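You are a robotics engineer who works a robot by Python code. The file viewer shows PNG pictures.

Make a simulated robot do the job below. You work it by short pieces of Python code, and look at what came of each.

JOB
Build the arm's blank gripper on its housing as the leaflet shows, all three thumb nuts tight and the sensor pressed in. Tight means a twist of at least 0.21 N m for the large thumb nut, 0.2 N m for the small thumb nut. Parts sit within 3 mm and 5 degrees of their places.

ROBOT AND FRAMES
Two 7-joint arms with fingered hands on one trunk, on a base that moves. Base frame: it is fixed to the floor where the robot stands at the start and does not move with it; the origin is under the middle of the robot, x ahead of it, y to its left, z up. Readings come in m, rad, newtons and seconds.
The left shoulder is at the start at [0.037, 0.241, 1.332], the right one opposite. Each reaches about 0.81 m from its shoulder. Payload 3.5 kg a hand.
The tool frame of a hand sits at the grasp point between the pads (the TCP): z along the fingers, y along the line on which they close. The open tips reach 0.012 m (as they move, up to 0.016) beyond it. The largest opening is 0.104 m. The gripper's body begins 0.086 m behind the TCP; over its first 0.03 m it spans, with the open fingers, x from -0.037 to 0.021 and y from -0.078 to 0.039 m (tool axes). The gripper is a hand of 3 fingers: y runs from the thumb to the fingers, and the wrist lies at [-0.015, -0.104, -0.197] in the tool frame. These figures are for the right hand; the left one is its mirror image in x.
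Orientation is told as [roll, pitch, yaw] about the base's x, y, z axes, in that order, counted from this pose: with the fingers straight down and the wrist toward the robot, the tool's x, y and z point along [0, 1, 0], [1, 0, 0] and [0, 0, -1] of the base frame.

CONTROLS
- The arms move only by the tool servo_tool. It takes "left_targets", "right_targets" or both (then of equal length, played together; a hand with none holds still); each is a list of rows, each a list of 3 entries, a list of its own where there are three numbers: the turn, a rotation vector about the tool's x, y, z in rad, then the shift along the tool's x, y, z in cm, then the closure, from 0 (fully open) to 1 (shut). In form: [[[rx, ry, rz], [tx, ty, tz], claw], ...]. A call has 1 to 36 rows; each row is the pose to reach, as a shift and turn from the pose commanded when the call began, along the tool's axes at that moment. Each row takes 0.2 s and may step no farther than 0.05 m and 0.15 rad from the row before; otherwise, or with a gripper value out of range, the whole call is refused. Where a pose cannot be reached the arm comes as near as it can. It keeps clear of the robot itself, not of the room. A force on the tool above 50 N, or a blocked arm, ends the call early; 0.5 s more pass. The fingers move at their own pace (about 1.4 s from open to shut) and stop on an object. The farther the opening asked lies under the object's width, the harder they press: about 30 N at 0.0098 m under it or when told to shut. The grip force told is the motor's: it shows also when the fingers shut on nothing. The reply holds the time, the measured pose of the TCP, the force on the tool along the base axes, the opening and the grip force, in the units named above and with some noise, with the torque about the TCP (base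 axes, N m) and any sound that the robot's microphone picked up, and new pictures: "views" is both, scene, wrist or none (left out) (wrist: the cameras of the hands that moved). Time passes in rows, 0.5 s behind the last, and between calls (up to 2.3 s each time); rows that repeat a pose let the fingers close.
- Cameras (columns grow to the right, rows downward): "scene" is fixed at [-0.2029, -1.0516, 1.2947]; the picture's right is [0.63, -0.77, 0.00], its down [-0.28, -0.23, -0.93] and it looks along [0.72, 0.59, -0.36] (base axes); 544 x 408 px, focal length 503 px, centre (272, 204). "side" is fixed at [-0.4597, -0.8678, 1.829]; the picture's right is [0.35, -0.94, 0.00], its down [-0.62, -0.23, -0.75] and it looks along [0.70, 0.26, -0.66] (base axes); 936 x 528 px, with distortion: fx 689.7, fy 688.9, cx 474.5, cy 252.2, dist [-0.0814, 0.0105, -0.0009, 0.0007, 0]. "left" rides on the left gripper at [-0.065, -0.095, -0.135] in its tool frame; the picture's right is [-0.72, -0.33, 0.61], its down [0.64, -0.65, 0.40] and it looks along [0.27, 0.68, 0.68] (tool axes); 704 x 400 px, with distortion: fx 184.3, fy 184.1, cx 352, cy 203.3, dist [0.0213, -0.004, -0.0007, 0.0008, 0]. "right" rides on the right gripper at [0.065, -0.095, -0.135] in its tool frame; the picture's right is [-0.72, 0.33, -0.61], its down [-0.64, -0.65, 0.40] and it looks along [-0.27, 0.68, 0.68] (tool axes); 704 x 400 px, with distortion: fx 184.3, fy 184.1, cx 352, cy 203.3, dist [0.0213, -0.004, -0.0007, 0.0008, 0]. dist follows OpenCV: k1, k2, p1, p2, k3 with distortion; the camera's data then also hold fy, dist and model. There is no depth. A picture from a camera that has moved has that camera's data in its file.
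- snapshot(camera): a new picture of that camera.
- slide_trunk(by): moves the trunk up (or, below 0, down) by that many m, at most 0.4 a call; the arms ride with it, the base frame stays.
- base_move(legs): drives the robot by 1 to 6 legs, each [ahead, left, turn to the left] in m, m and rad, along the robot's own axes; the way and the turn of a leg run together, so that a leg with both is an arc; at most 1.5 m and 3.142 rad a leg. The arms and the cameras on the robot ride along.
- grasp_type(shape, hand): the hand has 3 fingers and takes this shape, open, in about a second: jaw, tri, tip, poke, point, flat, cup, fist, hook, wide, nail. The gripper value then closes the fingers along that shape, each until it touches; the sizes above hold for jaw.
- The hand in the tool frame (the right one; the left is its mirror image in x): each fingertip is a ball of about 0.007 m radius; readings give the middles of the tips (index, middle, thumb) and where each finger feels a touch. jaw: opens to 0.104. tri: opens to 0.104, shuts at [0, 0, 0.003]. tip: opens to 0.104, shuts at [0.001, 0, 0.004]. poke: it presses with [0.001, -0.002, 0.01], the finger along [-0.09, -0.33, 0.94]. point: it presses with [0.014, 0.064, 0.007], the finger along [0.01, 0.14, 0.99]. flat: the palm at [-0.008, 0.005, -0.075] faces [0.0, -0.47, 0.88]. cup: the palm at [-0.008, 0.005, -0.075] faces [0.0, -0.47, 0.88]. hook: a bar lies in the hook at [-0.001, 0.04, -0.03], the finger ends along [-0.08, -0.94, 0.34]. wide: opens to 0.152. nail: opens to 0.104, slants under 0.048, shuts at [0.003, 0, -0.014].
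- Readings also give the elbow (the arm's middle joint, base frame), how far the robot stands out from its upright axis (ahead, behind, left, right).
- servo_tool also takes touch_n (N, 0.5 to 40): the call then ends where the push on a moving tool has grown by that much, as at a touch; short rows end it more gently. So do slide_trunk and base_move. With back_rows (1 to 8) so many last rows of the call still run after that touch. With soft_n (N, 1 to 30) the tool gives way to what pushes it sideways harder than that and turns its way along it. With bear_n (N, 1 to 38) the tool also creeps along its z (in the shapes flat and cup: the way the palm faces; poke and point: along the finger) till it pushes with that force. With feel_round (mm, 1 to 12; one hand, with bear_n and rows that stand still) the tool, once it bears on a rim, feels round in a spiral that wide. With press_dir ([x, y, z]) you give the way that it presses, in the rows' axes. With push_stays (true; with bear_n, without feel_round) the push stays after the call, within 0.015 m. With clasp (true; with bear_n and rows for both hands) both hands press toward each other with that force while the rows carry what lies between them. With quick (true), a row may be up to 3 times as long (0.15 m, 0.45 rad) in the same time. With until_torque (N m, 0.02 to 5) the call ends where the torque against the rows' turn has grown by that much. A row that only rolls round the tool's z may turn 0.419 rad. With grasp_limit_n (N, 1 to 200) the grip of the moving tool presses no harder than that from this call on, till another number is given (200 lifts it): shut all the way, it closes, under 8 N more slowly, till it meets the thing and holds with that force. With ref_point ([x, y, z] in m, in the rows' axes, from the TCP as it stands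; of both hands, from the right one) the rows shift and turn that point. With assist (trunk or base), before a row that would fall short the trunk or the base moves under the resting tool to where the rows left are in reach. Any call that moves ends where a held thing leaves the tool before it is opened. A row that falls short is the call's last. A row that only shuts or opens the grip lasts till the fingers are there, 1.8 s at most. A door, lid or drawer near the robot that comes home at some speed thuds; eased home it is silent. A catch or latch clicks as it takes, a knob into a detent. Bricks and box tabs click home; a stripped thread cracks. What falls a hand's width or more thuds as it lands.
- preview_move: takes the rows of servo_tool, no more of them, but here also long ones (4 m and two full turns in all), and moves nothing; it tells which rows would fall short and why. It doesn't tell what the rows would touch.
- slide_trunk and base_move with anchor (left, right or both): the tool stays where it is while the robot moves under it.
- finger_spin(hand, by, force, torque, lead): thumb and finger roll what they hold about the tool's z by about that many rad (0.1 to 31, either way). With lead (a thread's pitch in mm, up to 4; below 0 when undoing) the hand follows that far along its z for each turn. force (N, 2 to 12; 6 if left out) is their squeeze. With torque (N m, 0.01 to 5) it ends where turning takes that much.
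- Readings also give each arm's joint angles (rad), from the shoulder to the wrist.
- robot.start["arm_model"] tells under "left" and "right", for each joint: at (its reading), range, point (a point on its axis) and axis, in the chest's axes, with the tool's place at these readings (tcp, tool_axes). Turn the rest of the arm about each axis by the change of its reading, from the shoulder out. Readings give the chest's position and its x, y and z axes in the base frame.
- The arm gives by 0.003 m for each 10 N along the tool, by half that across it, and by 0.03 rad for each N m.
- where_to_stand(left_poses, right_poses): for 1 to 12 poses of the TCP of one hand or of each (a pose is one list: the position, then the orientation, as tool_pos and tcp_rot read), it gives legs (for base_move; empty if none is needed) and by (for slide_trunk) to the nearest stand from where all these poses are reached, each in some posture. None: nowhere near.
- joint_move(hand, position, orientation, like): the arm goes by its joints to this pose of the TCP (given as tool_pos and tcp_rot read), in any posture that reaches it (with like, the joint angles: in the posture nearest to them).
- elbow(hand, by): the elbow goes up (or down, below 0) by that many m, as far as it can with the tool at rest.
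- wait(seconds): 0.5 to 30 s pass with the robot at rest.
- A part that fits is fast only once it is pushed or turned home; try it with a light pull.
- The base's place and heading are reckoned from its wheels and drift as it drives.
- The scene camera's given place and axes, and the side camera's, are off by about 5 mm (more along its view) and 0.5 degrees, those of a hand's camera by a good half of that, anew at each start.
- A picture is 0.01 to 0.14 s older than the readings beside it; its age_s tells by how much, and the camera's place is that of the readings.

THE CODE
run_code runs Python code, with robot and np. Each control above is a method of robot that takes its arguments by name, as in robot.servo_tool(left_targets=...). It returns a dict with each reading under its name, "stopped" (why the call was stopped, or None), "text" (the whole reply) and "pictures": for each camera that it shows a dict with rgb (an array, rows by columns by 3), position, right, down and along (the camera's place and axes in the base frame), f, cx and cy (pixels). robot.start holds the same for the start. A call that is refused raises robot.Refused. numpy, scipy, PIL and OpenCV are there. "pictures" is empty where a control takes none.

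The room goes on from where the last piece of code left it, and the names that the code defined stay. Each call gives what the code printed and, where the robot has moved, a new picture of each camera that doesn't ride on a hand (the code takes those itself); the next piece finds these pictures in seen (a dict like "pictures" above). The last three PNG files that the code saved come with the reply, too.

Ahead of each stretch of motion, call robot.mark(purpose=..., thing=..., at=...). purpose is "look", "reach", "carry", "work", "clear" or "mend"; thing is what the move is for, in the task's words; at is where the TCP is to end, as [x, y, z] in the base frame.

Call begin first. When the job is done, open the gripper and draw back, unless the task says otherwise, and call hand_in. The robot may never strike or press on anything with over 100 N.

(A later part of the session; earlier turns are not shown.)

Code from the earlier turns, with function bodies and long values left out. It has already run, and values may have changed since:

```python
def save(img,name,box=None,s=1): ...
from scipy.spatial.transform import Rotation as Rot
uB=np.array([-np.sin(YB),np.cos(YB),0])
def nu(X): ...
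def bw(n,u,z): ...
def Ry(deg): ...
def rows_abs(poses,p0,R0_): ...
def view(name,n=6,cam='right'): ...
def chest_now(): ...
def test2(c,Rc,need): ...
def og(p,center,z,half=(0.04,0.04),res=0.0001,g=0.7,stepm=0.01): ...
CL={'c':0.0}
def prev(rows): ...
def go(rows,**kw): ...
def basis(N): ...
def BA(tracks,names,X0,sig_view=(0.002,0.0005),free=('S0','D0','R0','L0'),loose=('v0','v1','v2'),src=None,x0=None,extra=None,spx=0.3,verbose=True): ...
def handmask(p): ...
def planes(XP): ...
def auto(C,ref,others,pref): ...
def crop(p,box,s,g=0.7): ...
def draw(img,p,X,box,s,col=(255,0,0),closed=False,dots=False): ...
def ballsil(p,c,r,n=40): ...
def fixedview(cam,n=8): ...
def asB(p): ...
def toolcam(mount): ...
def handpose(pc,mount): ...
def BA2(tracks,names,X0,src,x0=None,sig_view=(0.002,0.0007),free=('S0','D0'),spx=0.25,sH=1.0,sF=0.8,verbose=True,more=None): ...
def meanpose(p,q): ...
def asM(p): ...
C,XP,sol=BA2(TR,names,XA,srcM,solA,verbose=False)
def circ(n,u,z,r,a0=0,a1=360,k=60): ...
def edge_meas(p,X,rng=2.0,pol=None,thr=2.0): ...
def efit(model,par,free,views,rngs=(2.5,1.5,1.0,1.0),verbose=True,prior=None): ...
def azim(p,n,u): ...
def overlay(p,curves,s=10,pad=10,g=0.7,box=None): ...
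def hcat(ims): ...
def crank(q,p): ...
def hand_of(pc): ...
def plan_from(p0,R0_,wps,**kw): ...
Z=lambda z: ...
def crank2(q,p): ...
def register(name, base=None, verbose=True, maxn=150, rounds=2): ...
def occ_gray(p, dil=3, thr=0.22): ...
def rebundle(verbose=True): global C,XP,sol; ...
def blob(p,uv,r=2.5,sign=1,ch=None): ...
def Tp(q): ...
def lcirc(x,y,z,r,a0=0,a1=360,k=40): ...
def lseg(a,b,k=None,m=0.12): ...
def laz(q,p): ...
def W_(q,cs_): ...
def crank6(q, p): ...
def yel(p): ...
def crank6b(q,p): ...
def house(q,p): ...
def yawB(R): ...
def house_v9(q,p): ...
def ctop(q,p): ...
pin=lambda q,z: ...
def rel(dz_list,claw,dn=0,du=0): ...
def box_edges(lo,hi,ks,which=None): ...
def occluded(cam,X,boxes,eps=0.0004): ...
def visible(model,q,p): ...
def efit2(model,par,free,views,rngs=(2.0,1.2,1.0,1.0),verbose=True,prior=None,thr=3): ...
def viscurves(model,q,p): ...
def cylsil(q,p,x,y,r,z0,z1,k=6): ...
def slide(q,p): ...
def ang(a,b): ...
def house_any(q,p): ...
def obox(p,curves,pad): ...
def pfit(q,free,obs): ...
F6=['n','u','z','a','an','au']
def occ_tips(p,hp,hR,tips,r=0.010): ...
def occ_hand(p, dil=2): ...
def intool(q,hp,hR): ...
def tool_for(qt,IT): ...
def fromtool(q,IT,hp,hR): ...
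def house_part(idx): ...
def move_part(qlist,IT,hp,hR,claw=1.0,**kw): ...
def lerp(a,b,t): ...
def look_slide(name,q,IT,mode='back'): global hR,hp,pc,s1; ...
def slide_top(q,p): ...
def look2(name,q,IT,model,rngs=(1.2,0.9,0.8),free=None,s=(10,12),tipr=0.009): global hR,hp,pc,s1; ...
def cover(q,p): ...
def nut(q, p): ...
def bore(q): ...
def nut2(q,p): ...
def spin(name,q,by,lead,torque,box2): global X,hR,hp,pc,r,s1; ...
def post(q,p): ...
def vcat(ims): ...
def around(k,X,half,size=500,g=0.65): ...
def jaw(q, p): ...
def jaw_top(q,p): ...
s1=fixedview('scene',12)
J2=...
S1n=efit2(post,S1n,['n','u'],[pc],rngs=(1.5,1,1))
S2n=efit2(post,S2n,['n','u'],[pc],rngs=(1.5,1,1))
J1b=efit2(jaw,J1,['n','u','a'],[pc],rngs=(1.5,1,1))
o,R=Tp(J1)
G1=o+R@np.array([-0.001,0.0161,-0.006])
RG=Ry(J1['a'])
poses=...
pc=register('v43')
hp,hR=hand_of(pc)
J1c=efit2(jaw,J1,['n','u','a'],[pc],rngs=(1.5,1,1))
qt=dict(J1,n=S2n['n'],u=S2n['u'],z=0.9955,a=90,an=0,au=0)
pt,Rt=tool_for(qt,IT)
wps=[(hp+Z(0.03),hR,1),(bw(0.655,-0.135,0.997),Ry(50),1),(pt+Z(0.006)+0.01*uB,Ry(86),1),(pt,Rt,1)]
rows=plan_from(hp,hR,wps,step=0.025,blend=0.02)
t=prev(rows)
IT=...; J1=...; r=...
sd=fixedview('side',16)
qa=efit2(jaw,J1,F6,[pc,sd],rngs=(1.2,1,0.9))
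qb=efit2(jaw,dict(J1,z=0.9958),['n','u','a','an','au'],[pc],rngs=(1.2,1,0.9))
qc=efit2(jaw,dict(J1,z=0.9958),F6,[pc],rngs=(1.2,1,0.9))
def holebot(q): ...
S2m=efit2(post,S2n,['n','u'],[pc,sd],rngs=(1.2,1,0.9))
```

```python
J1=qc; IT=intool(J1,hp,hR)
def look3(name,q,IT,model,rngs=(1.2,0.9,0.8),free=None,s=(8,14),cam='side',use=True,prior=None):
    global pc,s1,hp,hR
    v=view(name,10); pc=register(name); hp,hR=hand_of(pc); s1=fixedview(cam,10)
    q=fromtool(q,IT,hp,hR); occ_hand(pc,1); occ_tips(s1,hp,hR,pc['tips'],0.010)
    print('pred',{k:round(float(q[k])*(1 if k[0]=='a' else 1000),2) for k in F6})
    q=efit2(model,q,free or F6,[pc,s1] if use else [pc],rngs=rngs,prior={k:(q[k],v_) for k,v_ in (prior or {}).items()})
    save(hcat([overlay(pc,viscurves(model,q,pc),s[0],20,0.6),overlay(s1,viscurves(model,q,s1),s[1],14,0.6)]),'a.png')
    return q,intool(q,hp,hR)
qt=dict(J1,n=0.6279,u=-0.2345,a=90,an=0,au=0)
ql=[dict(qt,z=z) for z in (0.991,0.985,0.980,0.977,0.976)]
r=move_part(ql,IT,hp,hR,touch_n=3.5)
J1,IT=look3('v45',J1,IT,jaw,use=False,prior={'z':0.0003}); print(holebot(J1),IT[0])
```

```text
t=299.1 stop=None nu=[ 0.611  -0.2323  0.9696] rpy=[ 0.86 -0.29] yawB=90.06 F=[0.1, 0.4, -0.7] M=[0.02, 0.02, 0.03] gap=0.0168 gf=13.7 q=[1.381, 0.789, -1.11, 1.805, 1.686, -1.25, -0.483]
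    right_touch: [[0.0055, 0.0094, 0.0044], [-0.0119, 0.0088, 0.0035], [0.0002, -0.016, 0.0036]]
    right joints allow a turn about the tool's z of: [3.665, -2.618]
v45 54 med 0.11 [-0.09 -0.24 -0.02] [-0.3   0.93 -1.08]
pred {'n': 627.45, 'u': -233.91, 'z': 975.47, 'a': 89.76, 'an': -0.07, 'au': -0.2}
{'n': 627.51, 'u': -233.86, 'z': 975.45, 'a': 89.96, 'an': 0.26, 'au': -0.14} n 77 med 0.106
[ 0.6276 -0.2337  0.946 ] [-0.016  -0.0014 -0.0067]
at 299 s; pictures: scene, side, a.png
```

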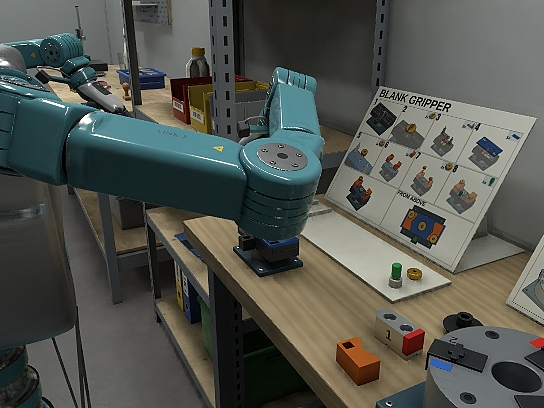

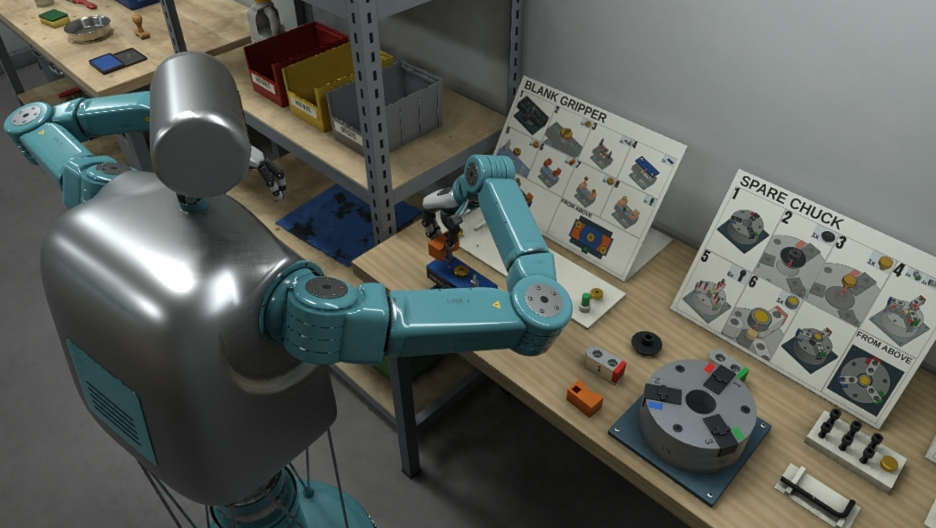

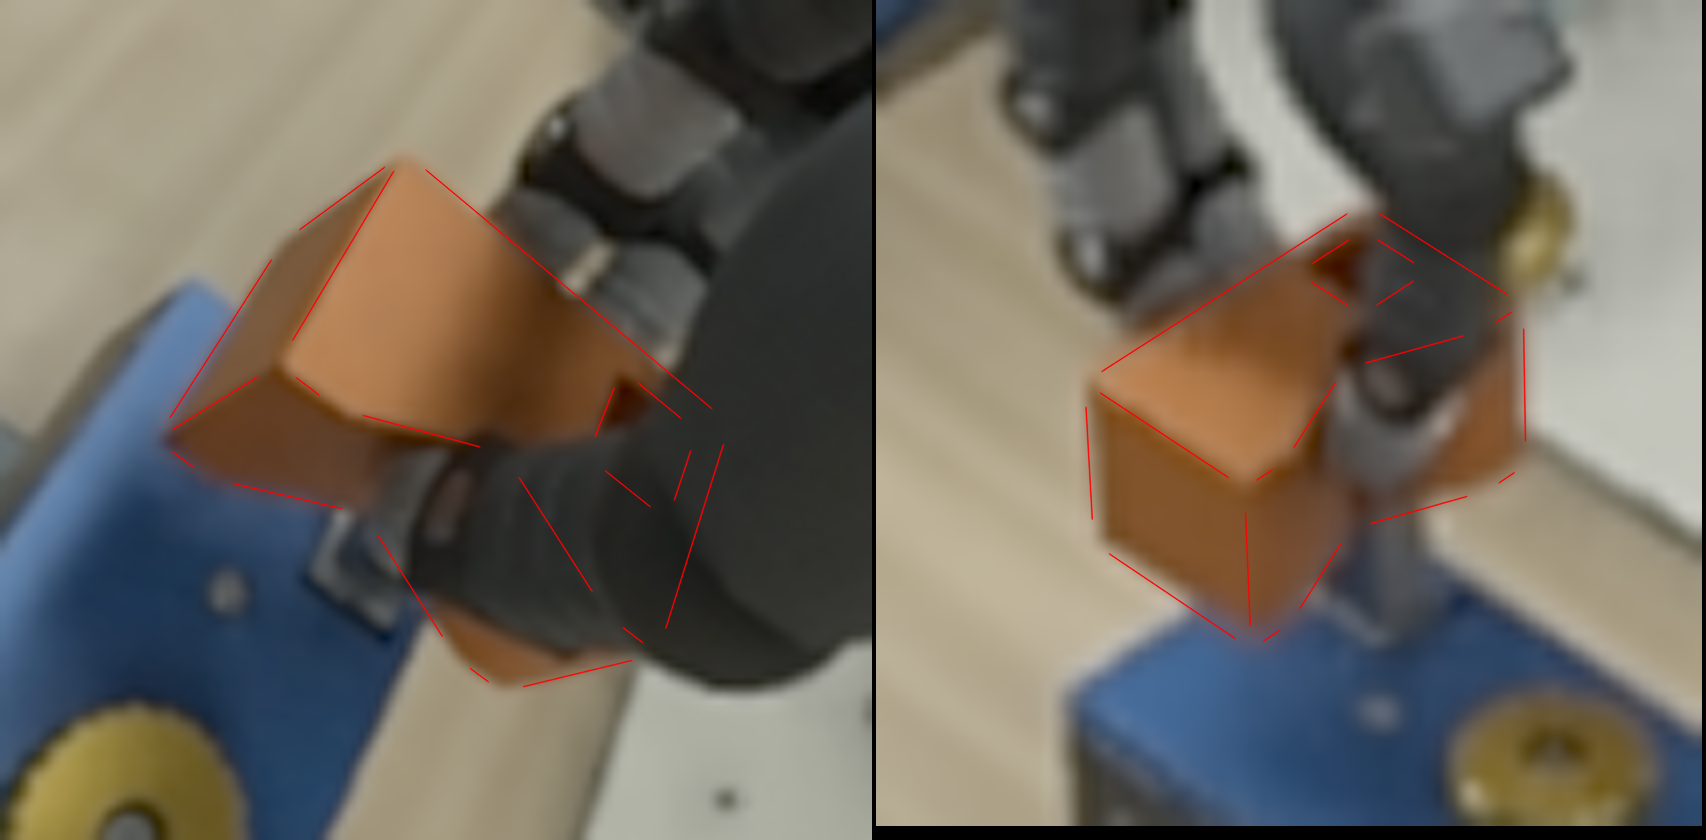

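```python
qt=dict(J1,n=0.6279,u=-0.2345,a=90,an=0,au=0)
ql=[dict(qt,z=z) for z in (0.9738,0.9722,0.9705,0.968,0.964,0.959,0.954,0.950,0.948)]
r=move_part(ql,IT,hp,hR,touch_n=3.5)
J1,IT=look3('v46',J1,IT,jaw,use=False,prior={'z':0.0005}); print(holebot(J1),IT[0])
```

```text
t=301.2 stop=None nu=[ 0.6115 -0.2331  0.9424] rpy=[1.09 0.11] yawB=90.06 F=[-0.5, 0.1, 0.0] M=[0.01, -0.03, 0.03] gap=0.0167 gf=14.0 q=[1.33, 0.787, -1.127, 1.792, 1.651, -1.215, -0.511]
    right_touch: [[0.0047, 0.0088, 0.0035], [-0.0117, 0.0085, 0.0038], [0.0003, -0.016, 0.0031]]
    right joints allow a turn about the tool's z of: [3.142, -2.618]
v46 40 med 0.14 [-0.07 -0.25 -0.05] [ 0.16  0.44 -0.88]
pred {'n': 628.13, 'u': -234.93, 'z': 947.89, 'a': 89.95, 'an': -0.16, 'au': 0.1}
{'n': 628.01, 'u': -235.26, 'z': 948.26, 'a': 89.96, 'an': -0.58, 'au': 0.01} n 76 med 0.09
[ 0.628  -0.2356  0.9188] [-0.0158 -0.0017 -0.007 ]
at 301 s; pictures: scene, side, a.png
```

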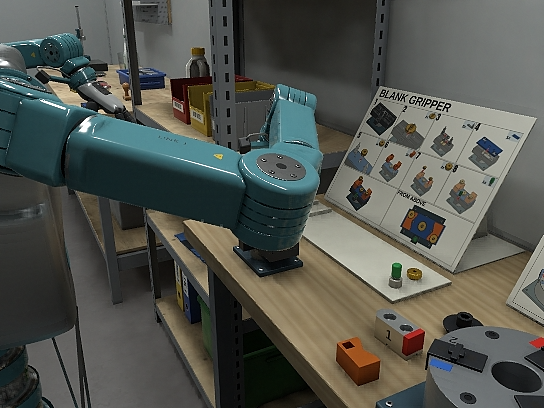

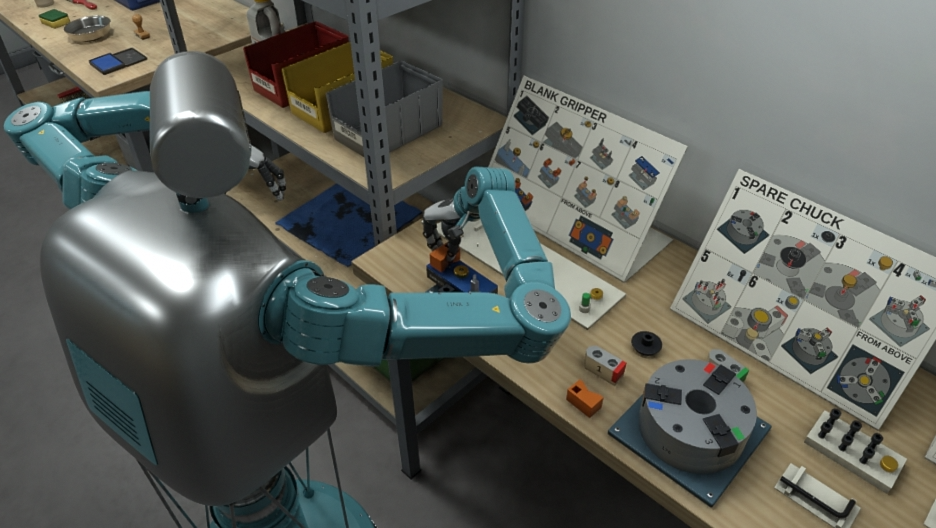

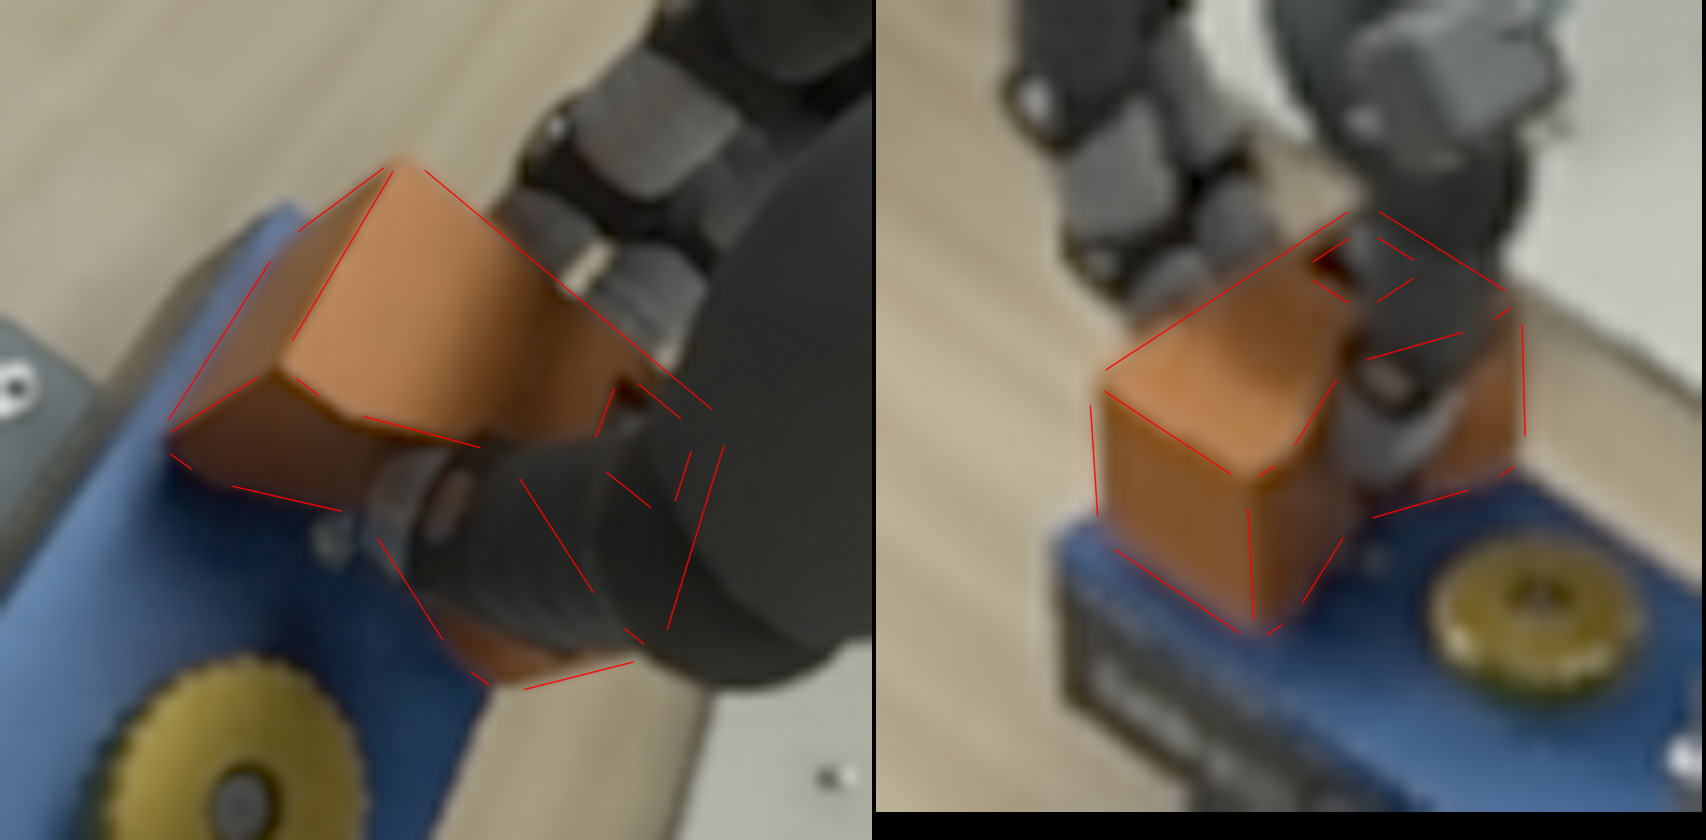

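```python
S1a=efit2(post,S1n,['n','u'],[pc],rngs=(1.5,1,1))
qt=dict(J1,n=0.6277,a=90,an=0,au=0)
ql=[dict(qt,u=u,z=z) for u,z in ((-0.2342,0.9478),(-0.2331,0.9474),(-0.2320,0.947),(-0.2310,0.9466),(-0.2303,0.9463))]
r=move_part(ql,IT,hp,hR,touch_n=6)
J1,IT=look3('v47',J1,IT,jaw,use=False,prior={'z':0.0005}); print(holebot(J1),IT[0])
S1b=efit2(post,dict(S1a,u=S1a['u']-0.001),['n','u'],[pc],rngs=(2.5,1.5,1,1))
save(hcat([overlay(C['v46'],viscurves(post,S1a,C['v46']),8,20,0.6),overlay(pc,viscurves(post,S1b,pc),8,20,0.6)]),'b.png')
```

```text
{'n': 595.13, 'u': -336.2} n 32 med 0.195
t=302.6 stop=None nu=[ 0.6121 -0.2284  0.9406] rpy=[ 1.32 -0.52] yawB=90.01 F=[0.0, -1.7, -0.3] M=[-0.02, 0.0, -0.02] gap=0.0167 gf=14.2 q=[1.339, 0.785, -1.148, 1.791, 1.66, -1.192, -0.51]
    right_touch: [[0.0052, 0.0089, 0.0039], [-0.0123, 0.0094, 0.0045], [-0.0008, -0.0157, 0.0034]]
    right joints allow a turn about the tool's z of: [3.142, -2.618]
v47 40 med 0.14 [-0.05 -0.29  0.01] [-0.67  0.67 -1.2 ]
pred {'n': 627.48, 'u': -230.86, 'z': 946.59, 'a': 89.9, 'an': 0.09, 'au': 0.22}
{'n': 627.57, 'u': -231.13, 'z': 946.61, 'a': 89.61, 'an': 0.24, 'au': -0.27} n 74 med 0.085
[ 0.6277 -0.231   0.9172] [-0.0159 -0.002  -0.0071]
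{'n': 595.02, 'u': -337.91} n 33 med 0.244
at 303 s; pictures: scene, side, a.png, b.png
```

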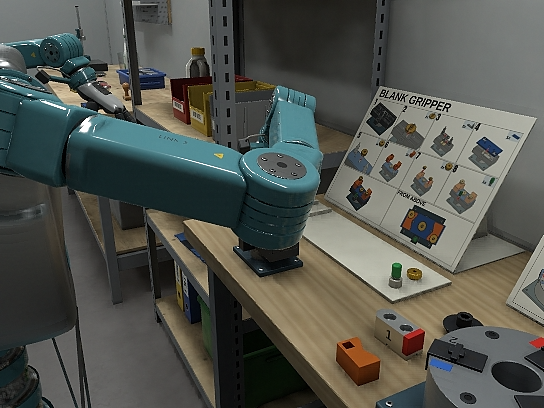

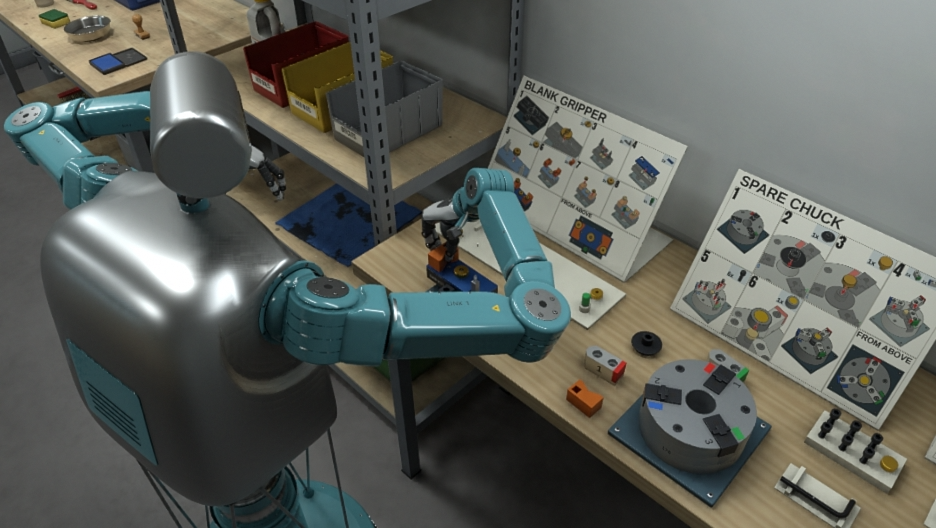

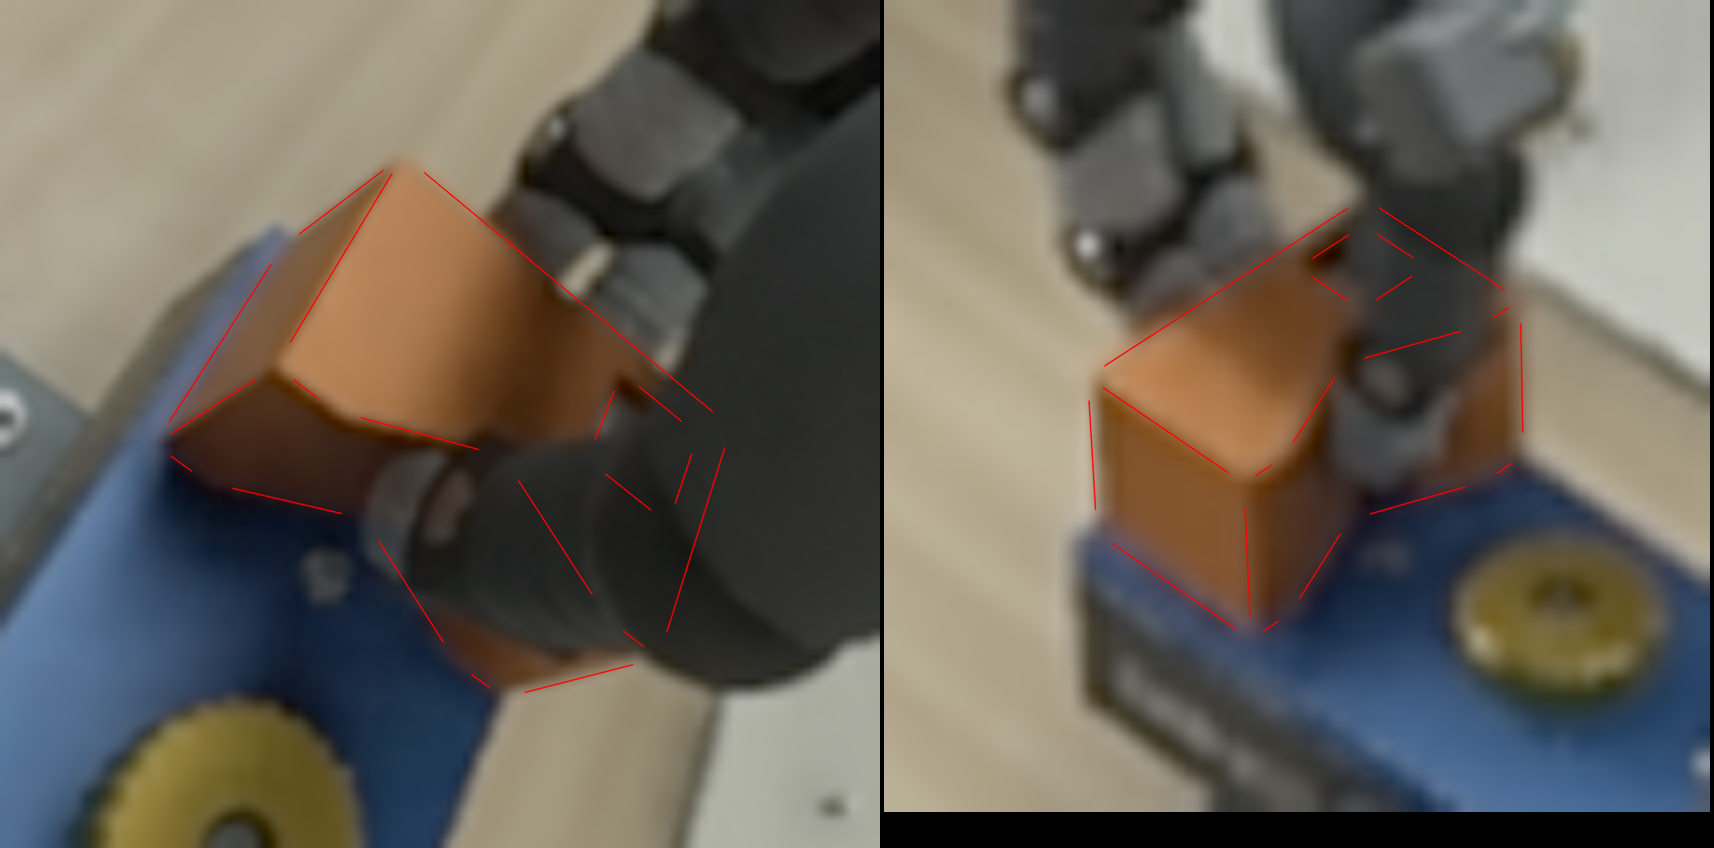

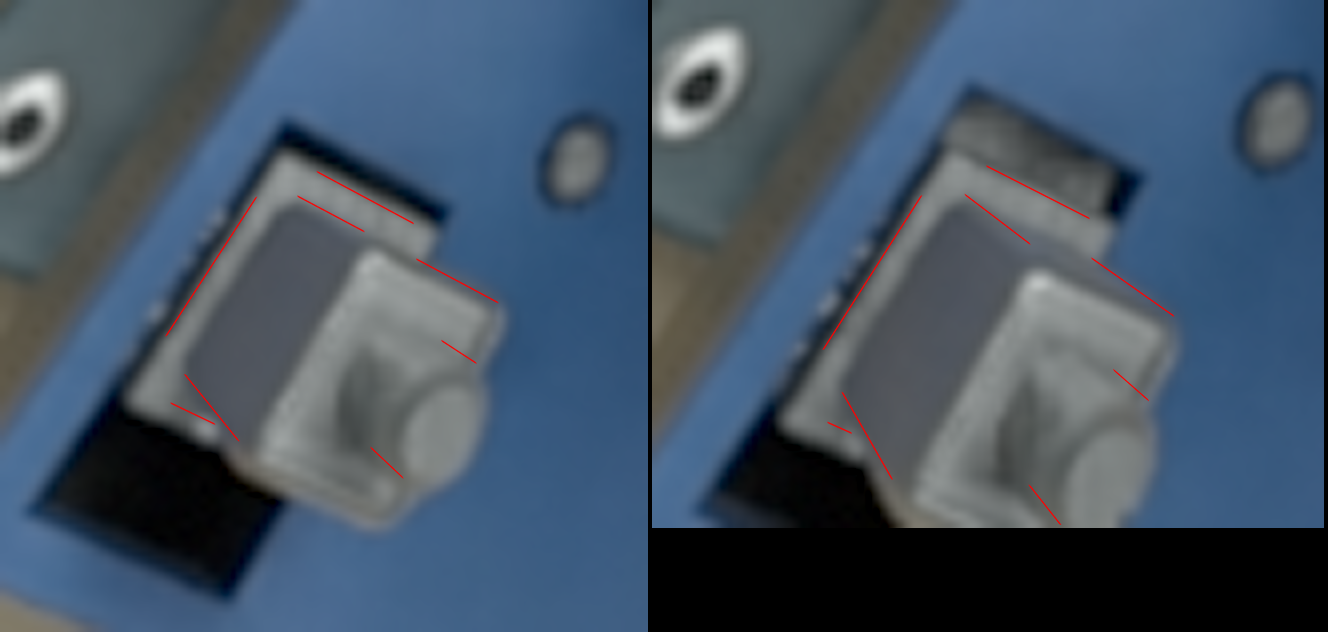

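```python
qt=dict(J1,n=0.6276,a=90,an=0,au=0)
ql=[dict(qt,u=u,z=z) for u,z in ((-0.2307,0.9458),(-0.2305,0.945),(-0.2305,0.9442),(-0.2305,0.9434),(-0.2305,0.9426))]
r=move_part(ql,IT,hp,hR,touch_n=3)
J1,IT=look3('v48',J1,IT,jaw,use=False,prior={'z':0.0008}); print(holebot(J1),IT[0])
save(og(pc,(0.595,-0.338),0.915,(0.02,0.025),0.00005,0.6,0.005),'b.png')
```

```text
t=304.0 stop=stopped in row 5 (right hand): the force on the tool changed by as much as was asked; the commanded pose now lies on the row's line, as far along as the tool got nu=[ 0.6114 -0.227   0.9392] rpy=[ 1.32 -0.52] yawB=90.58 F=[-1.6, -0.9, -0.5] M=[-0.03, 0.0, -0.03] gap=0.0168 gf=13.5 q=[1.337, 0.78, -1.148, 1.784, 1.662, -1.194, -0.522]
    right_touch: [[0.0061, 0.0092, 0.0043], [-0.0106, 0.0089, 0.0042], [-0.0007, -0.0155, 0.0028]]
    right joints allow a turn about the tool's z of: [3.142, -2.618]
    stopped in row 5 (right hand): the force on the tool changed by as much as was asked; the commanded pose now lies on the row's line, as far along as the tool got
v48 42 med 0.15 [-0.08 -0.28 -0.09] [-0.39  0.02 -1.41]
pred {'n': 628.09, 'u': -230.29, 'z': 945.01, 'a': 90.05, 'an': 0.22, 'au': -0.29}
{'n': 627.55, 'u': -230.49, 'z': 945.65, 'a': 90.64, 'an': 0.3, 'au': -0.65} n 76 med 0.09
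[ 0.6279 -0.2303  0.9162] [-0.0154 -0.0022 -0.0077]
at 304 s; pictures: scene, side, a.png, b.png
```

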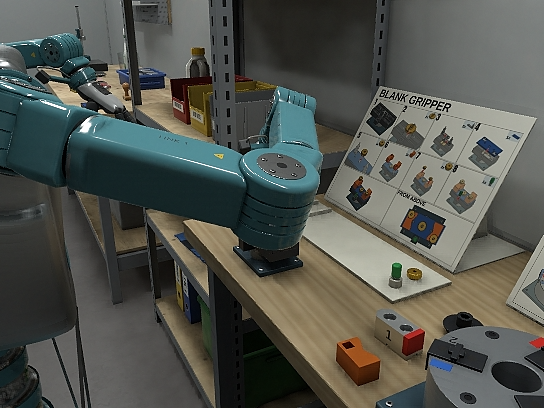

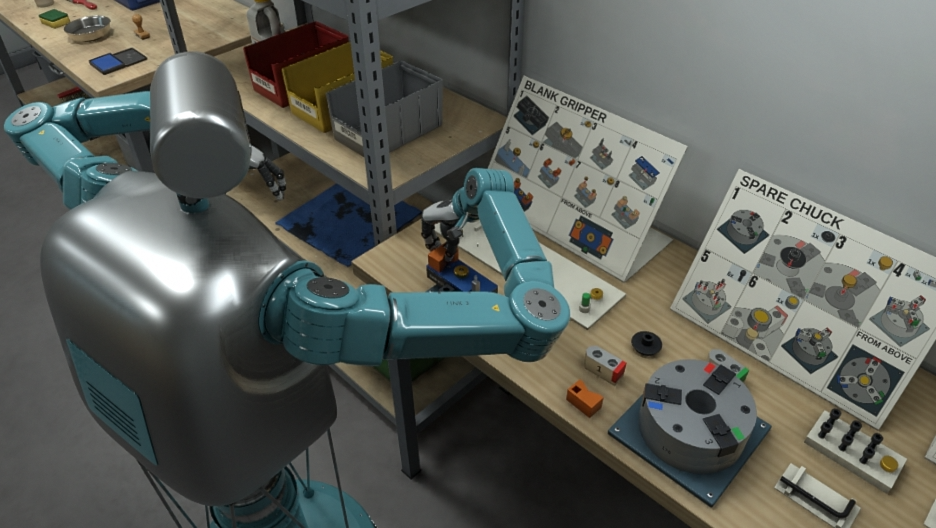

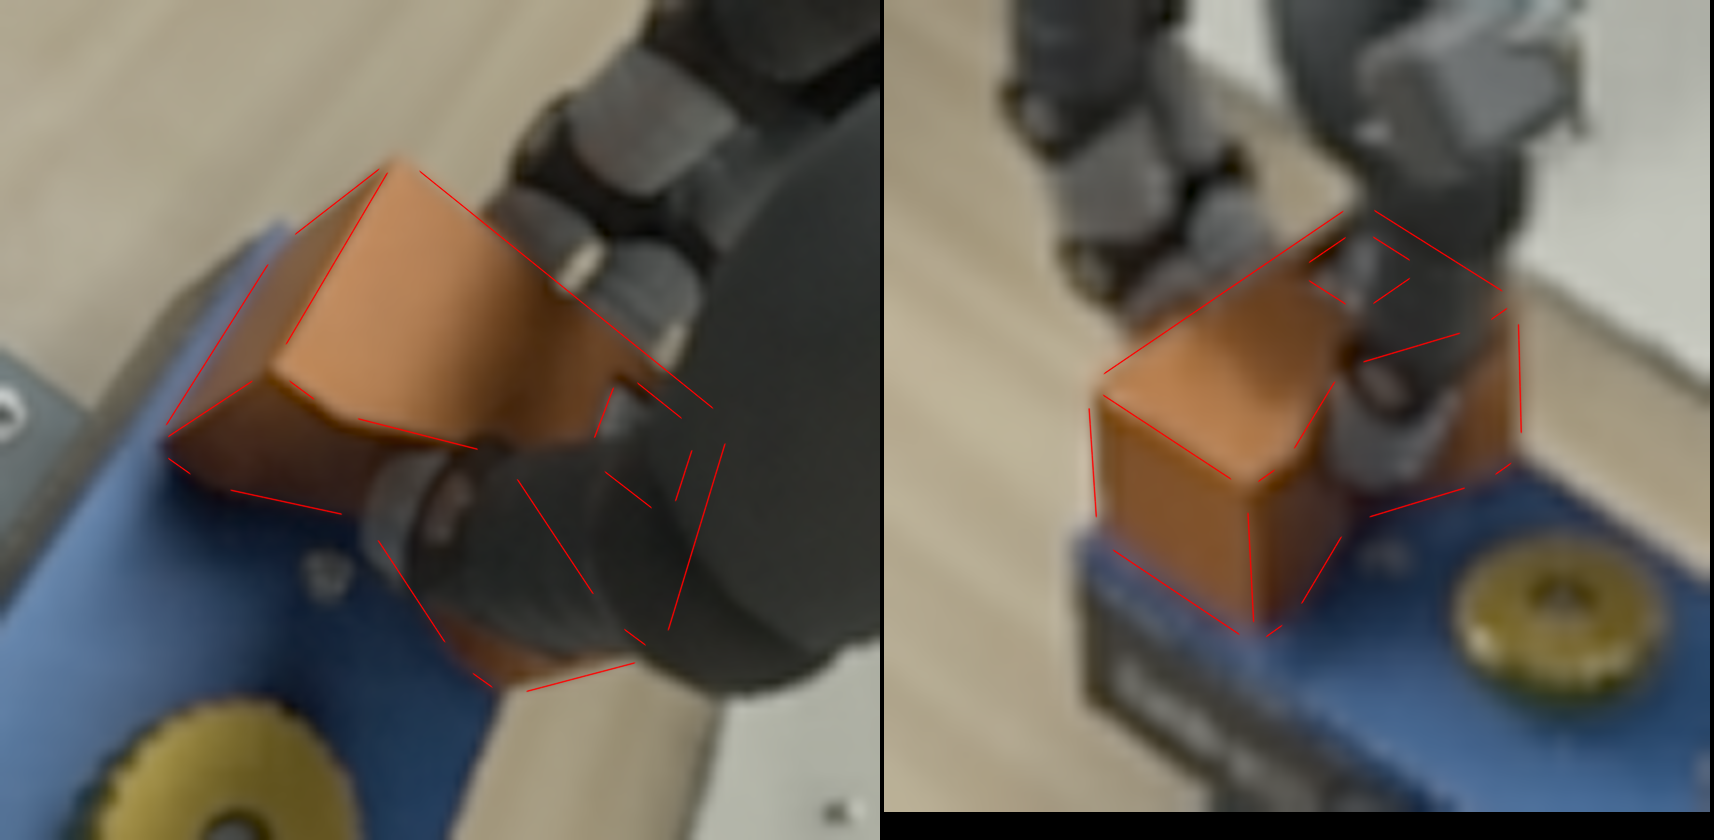

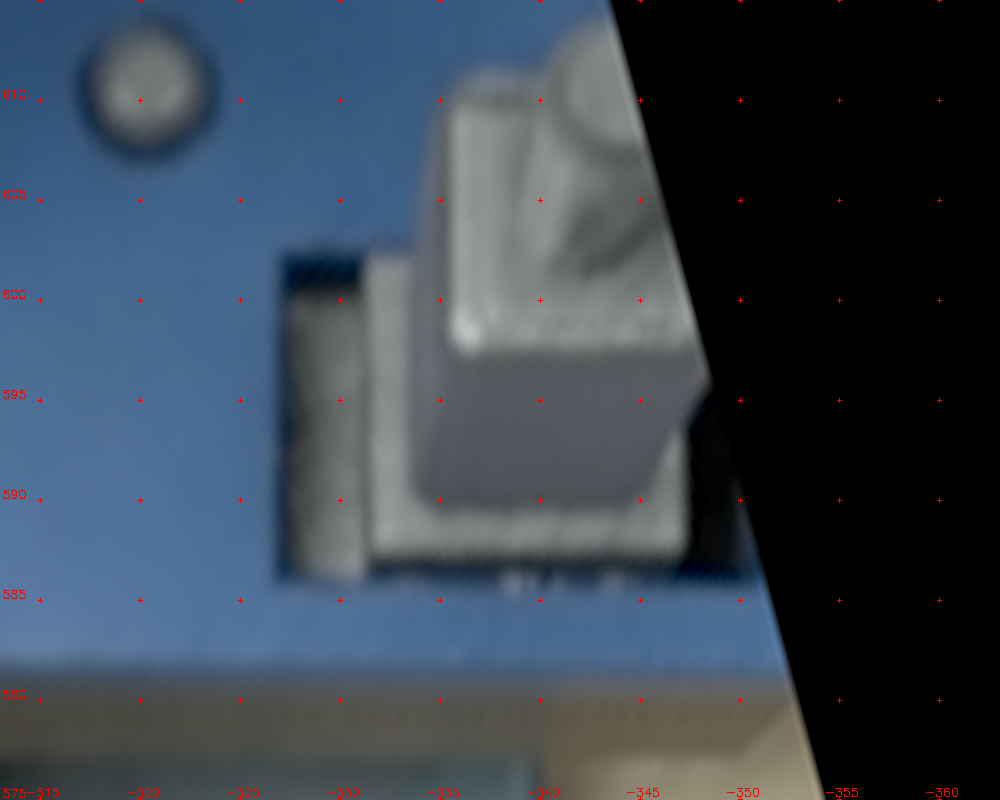

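```python
JL=J1
o,R=Tp(J2); G2=o+R@np.array([-0.006,0.0136,-0.006]); RG=Ry(J2['a']-180); print(nu(G2))
rows=[[[0,0,0],[0,0,0],0.66]]; CL['c']=0.66
wps=[(hp+Z(0.055),hR,0.66),(bw(0.59,-0.42,0.995),Ry(40),0.6),(bw(0.577,-0.585,0.97),Ry(3),0.54),(G2+Z(0.04),RG,0.54)]
rows+=plan_from(hp,hR,wps,step=0.035,blend=0.02)
for x in rows: print(nu(hp+hR@np.array(x[1])/100),round(yawB(hR@Rot.from_rotvec(x[0]).as_matrix())))
t=prev(rows)
test2(*chest_now(),[((0.575,-0.617,0.914),[40,20,-3.5]),((0.575,-0.617,0.874),[40,20,-3.5]),((0.611,-0.338,0.94),[50,90])])
```

```text
[ 0.5741 -0.6175  0.874 ]
[ 0.612  -0.2284  0.9382] 90
[ 0.612  -0.2284  0.9551] 90
[ 0.6117 -0.231   0.985 ] 90
[ 0.6097 -0.2483  0.9934] 85
[ 0.6071 -0.2713  0.9936] 79
[ 0.6045 -0.2943  0.9938] 73
[ 0.6018 -0.3173  0.9941] 67
[ 0.5992 -0.3403  0.9943] 61
[ 0.5965 -0.3633  0.9945] 55
[ 0.5939 -0.3863  0.9947] 49
[ 0.5912 -0.4094  0.9948] 43
[ 0.5889 -0.4345  0.9928] 37
[ 0.5867 -0.4614  0.9887] 31
[ 0.5846 -0.4885  0.9846] 25
[ 0.5825 -0.5155  0.9805] 19
[ 0.5804 -0.5425  0.9764] 13
[ 0.5782 -0.5695  0.9723] 6
[ 0.5764 -0.5919  0.957 ] 2
[ 0.5749 -0.609   0.9286] -2
[ 0.5741 -0.6175  0.914 ] -3
20 ['every row is in reach']
(0.575, -0.617, 0.914)  40:ok(m0.69j4,el1.82,j6 -0.7,ez1.21) 20:ok(m0.53j4,el1.98,j6 -0.5,ez1.24) -3.5:ok(m0.37j4,el2.14,j6 -0.6,ez1.24)
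(0.575, -0.617, 0.874)  40:ok(m0.66j5,el1.78,j6 -0.6,ez1.20) 20:ok(m0.57j4,el1.95,j6 -0.3,ez1.23) -3.5:ok(m0.41j4,el2.10,j6 -0.5,ez1.22)
(0.611, -0.338, 0.94)  50:ok(m0.37j4,el2.15,j6 -1.0,ez1.12) 90:ok(m0.68j4,el1.83,j6 -1.2,ez1.11)
at 304 s; pictures: scene, side
```

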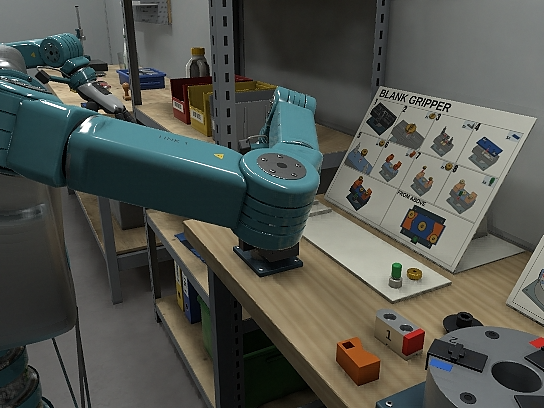

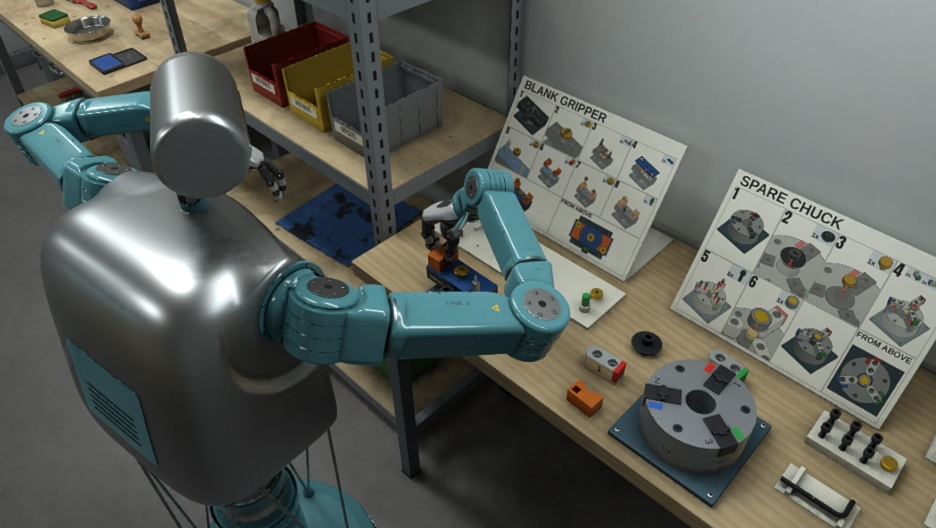

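```python
robot.mark(purpose='reach',thing='second jaw',at=list(map(float,G2)))
r=go(rows)
v=view('v49',8); pc=register('v49'); hp,hR=hand_of(pc); print(nu(hp),yawB(hR)); occ_hand(pc,1)
s1=fixedview('scene',8); occ_tips(s1,hp,hR,pc['tips'],0.010)
J2b=efit2(jaw,J2,['n','u','a'],[pc],rngs=(2,1.5,1,1))
JL=efit2(jaw,JL,F6,[s1],rngs=(1.5,1,1),prior={k:(JL[k],0.001 if k[0]!='a' else 2) for k in F6})
save(hcat([overlay(pc,viscurves(jaw,J2b,pc),8,25,0.65),overlay(s1,viscurves(jaw,JL,s1),14,14,0.6)]),'a.png')
```

```text
t=309.5 stop=None nu=[ 0.5766 -0.6176  0.9171] rpy=[-0.06  0.29] yawB=-3.33 F=[0.1, 0.1, 0.0] M=[0.0, 0.0, -0.02] gap=0.0459 gf=0.1 q=[1.211, 1.894, -1.388, 2.136, 1.093, -0.696, 0.75]
    right joints allow a turn about the tool's z of: [2.269, -0.175]
v49 5 med 0.12 [-0.02  0.12  0.18] [ 0.18 -0.12  0.02]
[ 0.5759 -0.6173  0.9169] -3.1932642536082523
{'n': 570.19, 'u': -603.4, 'a': 176.9} n 114 med 0.108
{'n': 628.04, 'u': -230.57, 'z': 946.14, 'a': 88.79, 'an': 9.26, 'au': -5.27} n 80 med 0.335
at 310 s; pictures: scene, side, a.png
```

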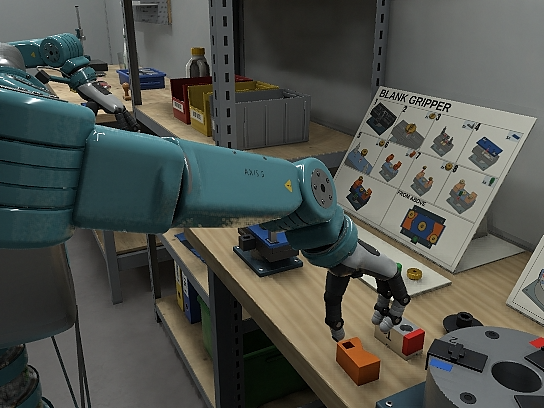

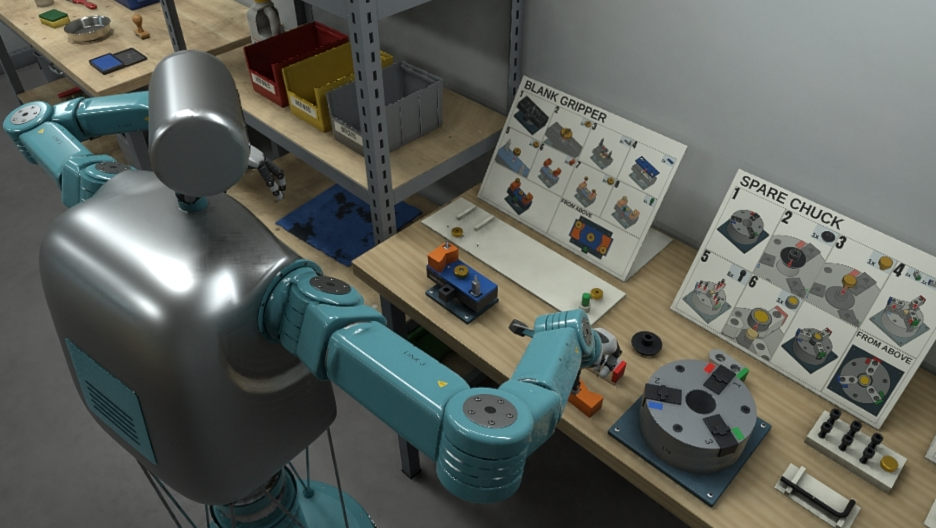

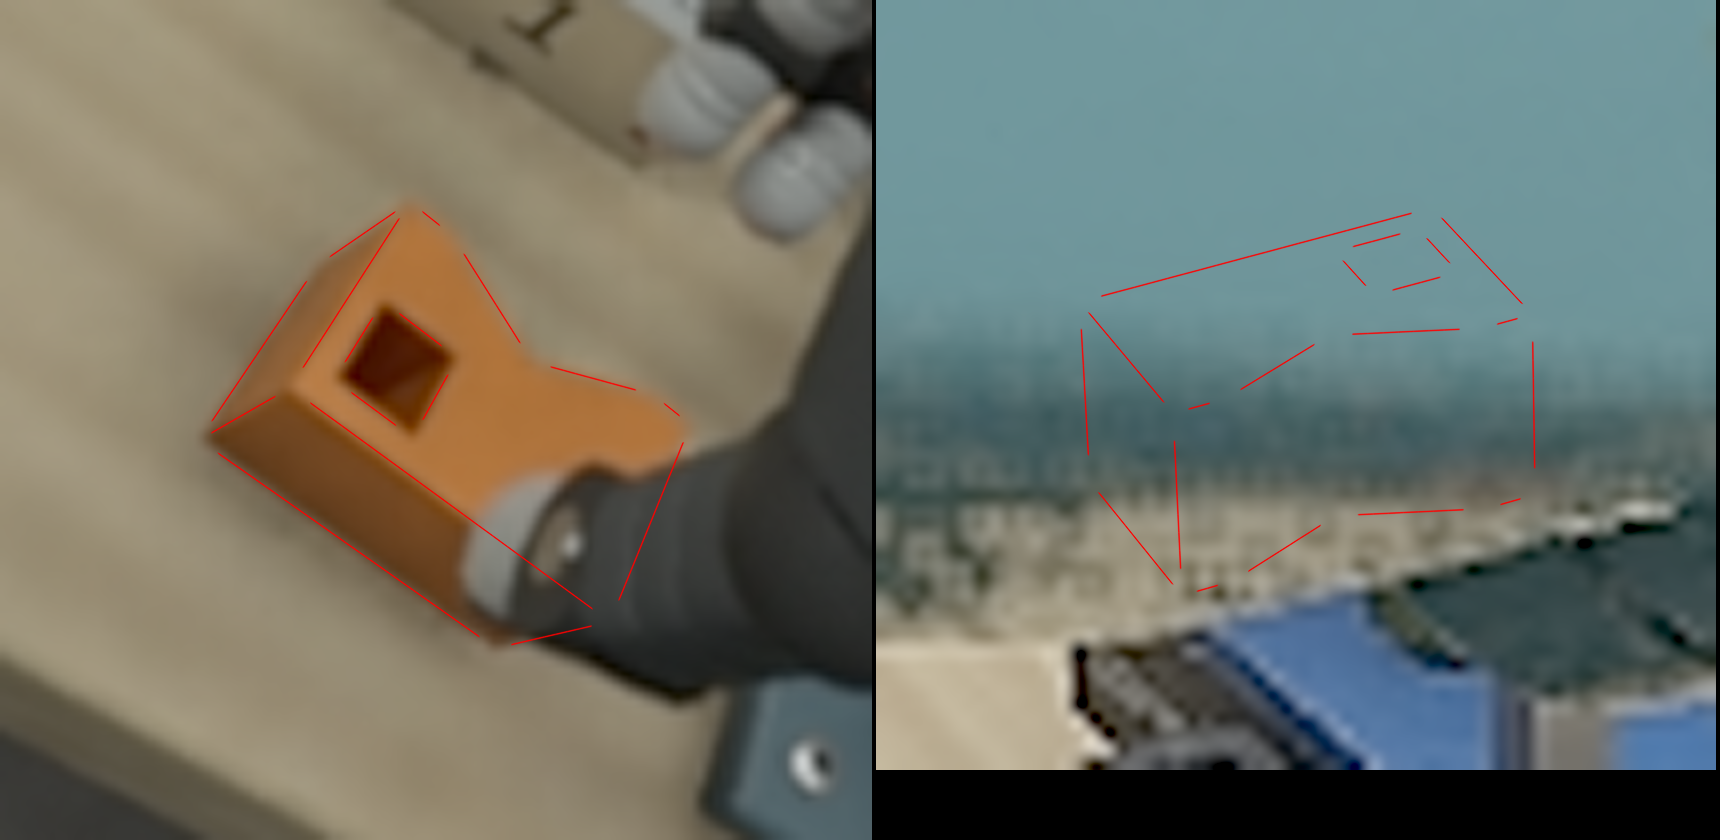

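```python
JL=dict(J1)
J2c=efit2(jaw,J2b,['n','u','z','a'],[pc],rngs=(1.2,1,1),prior={'z':(0.880,0.001)})
J2=J2c; o,R=Tp(J2); G2=o+R@np.array([-0.006,0.0136,-0.006]); RG=Ry(J2['a']-180); print(nu(G2))
poses=[(G2+Z(0.030),RG,0.54),(G2+Z(0.016),RG,0.55),(G2+Z(0.005),RG,0.57),(G2,RG,0.60),(G2,RG,0.67),(G2,RG,1.0)]
r=go(rows_abs(poses,hp,hR),grasp_limit_n=14); print(r['right_fingertips'])
v=view('v50',8); pc=register('v50'); hp,hR=hand_of(pc); print(nu(hp),yawB(hR)); occ_hand(pc,1)
J2c=efit2(jaw,J2,['n','u','z','a'],[pc],rngs=(2,1.2,1),prior={'z':(J2['z'],0.001)}); IT=intool(J2c,hp,hR); print(IT[0])
save(overlay(pc,viscurves(jaw,J2c,pc),8,25,0.65),'a.png')
```

```text
{'n': 569.98, 'u': -603.29, 'z': 880.46, 'a': 176.89} n 114 med 0.102
[ 0.5752 -0.6172  0.8745]
t=312.0 stop=None nu=[ 0.5745 -0.6173  0.8734] rpy=[-0.17 -0.06] yawB=-3.21 F=[-0.5, -0.1, -0.4] M=[-0.02, 0.0, 0.03] gap=0.0273 gf=13.7 q=[1.182, 1.84, -1.504, 2.103, 0.888, -0.599, 0.902]
    right_touch: [[0.0068, 0.0158, 0.0024], [-0.0126, 0.0159, 0.0033], [-0.0003, -0.0121, 0.0017]]
    right joints allow a turn about the tool's z of: [2.269, -0.175]
[[0.0063, 0.0186, 0.0032], [-0.0108, 0.0207, 0.0031], [-0.0005, -0.0184, 0.0024]]
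few 2
[ 0.5743 -0.6171  0.8743] -3.2619610252995193
{'n': 573.0, 'u': -603.36, 'z': 880.75, 'a': 178.47} n 93 med 0.124
[ 0.0136 -0.0021 -0.0065]
at 312 s; pictures: scene, side, a.png
```

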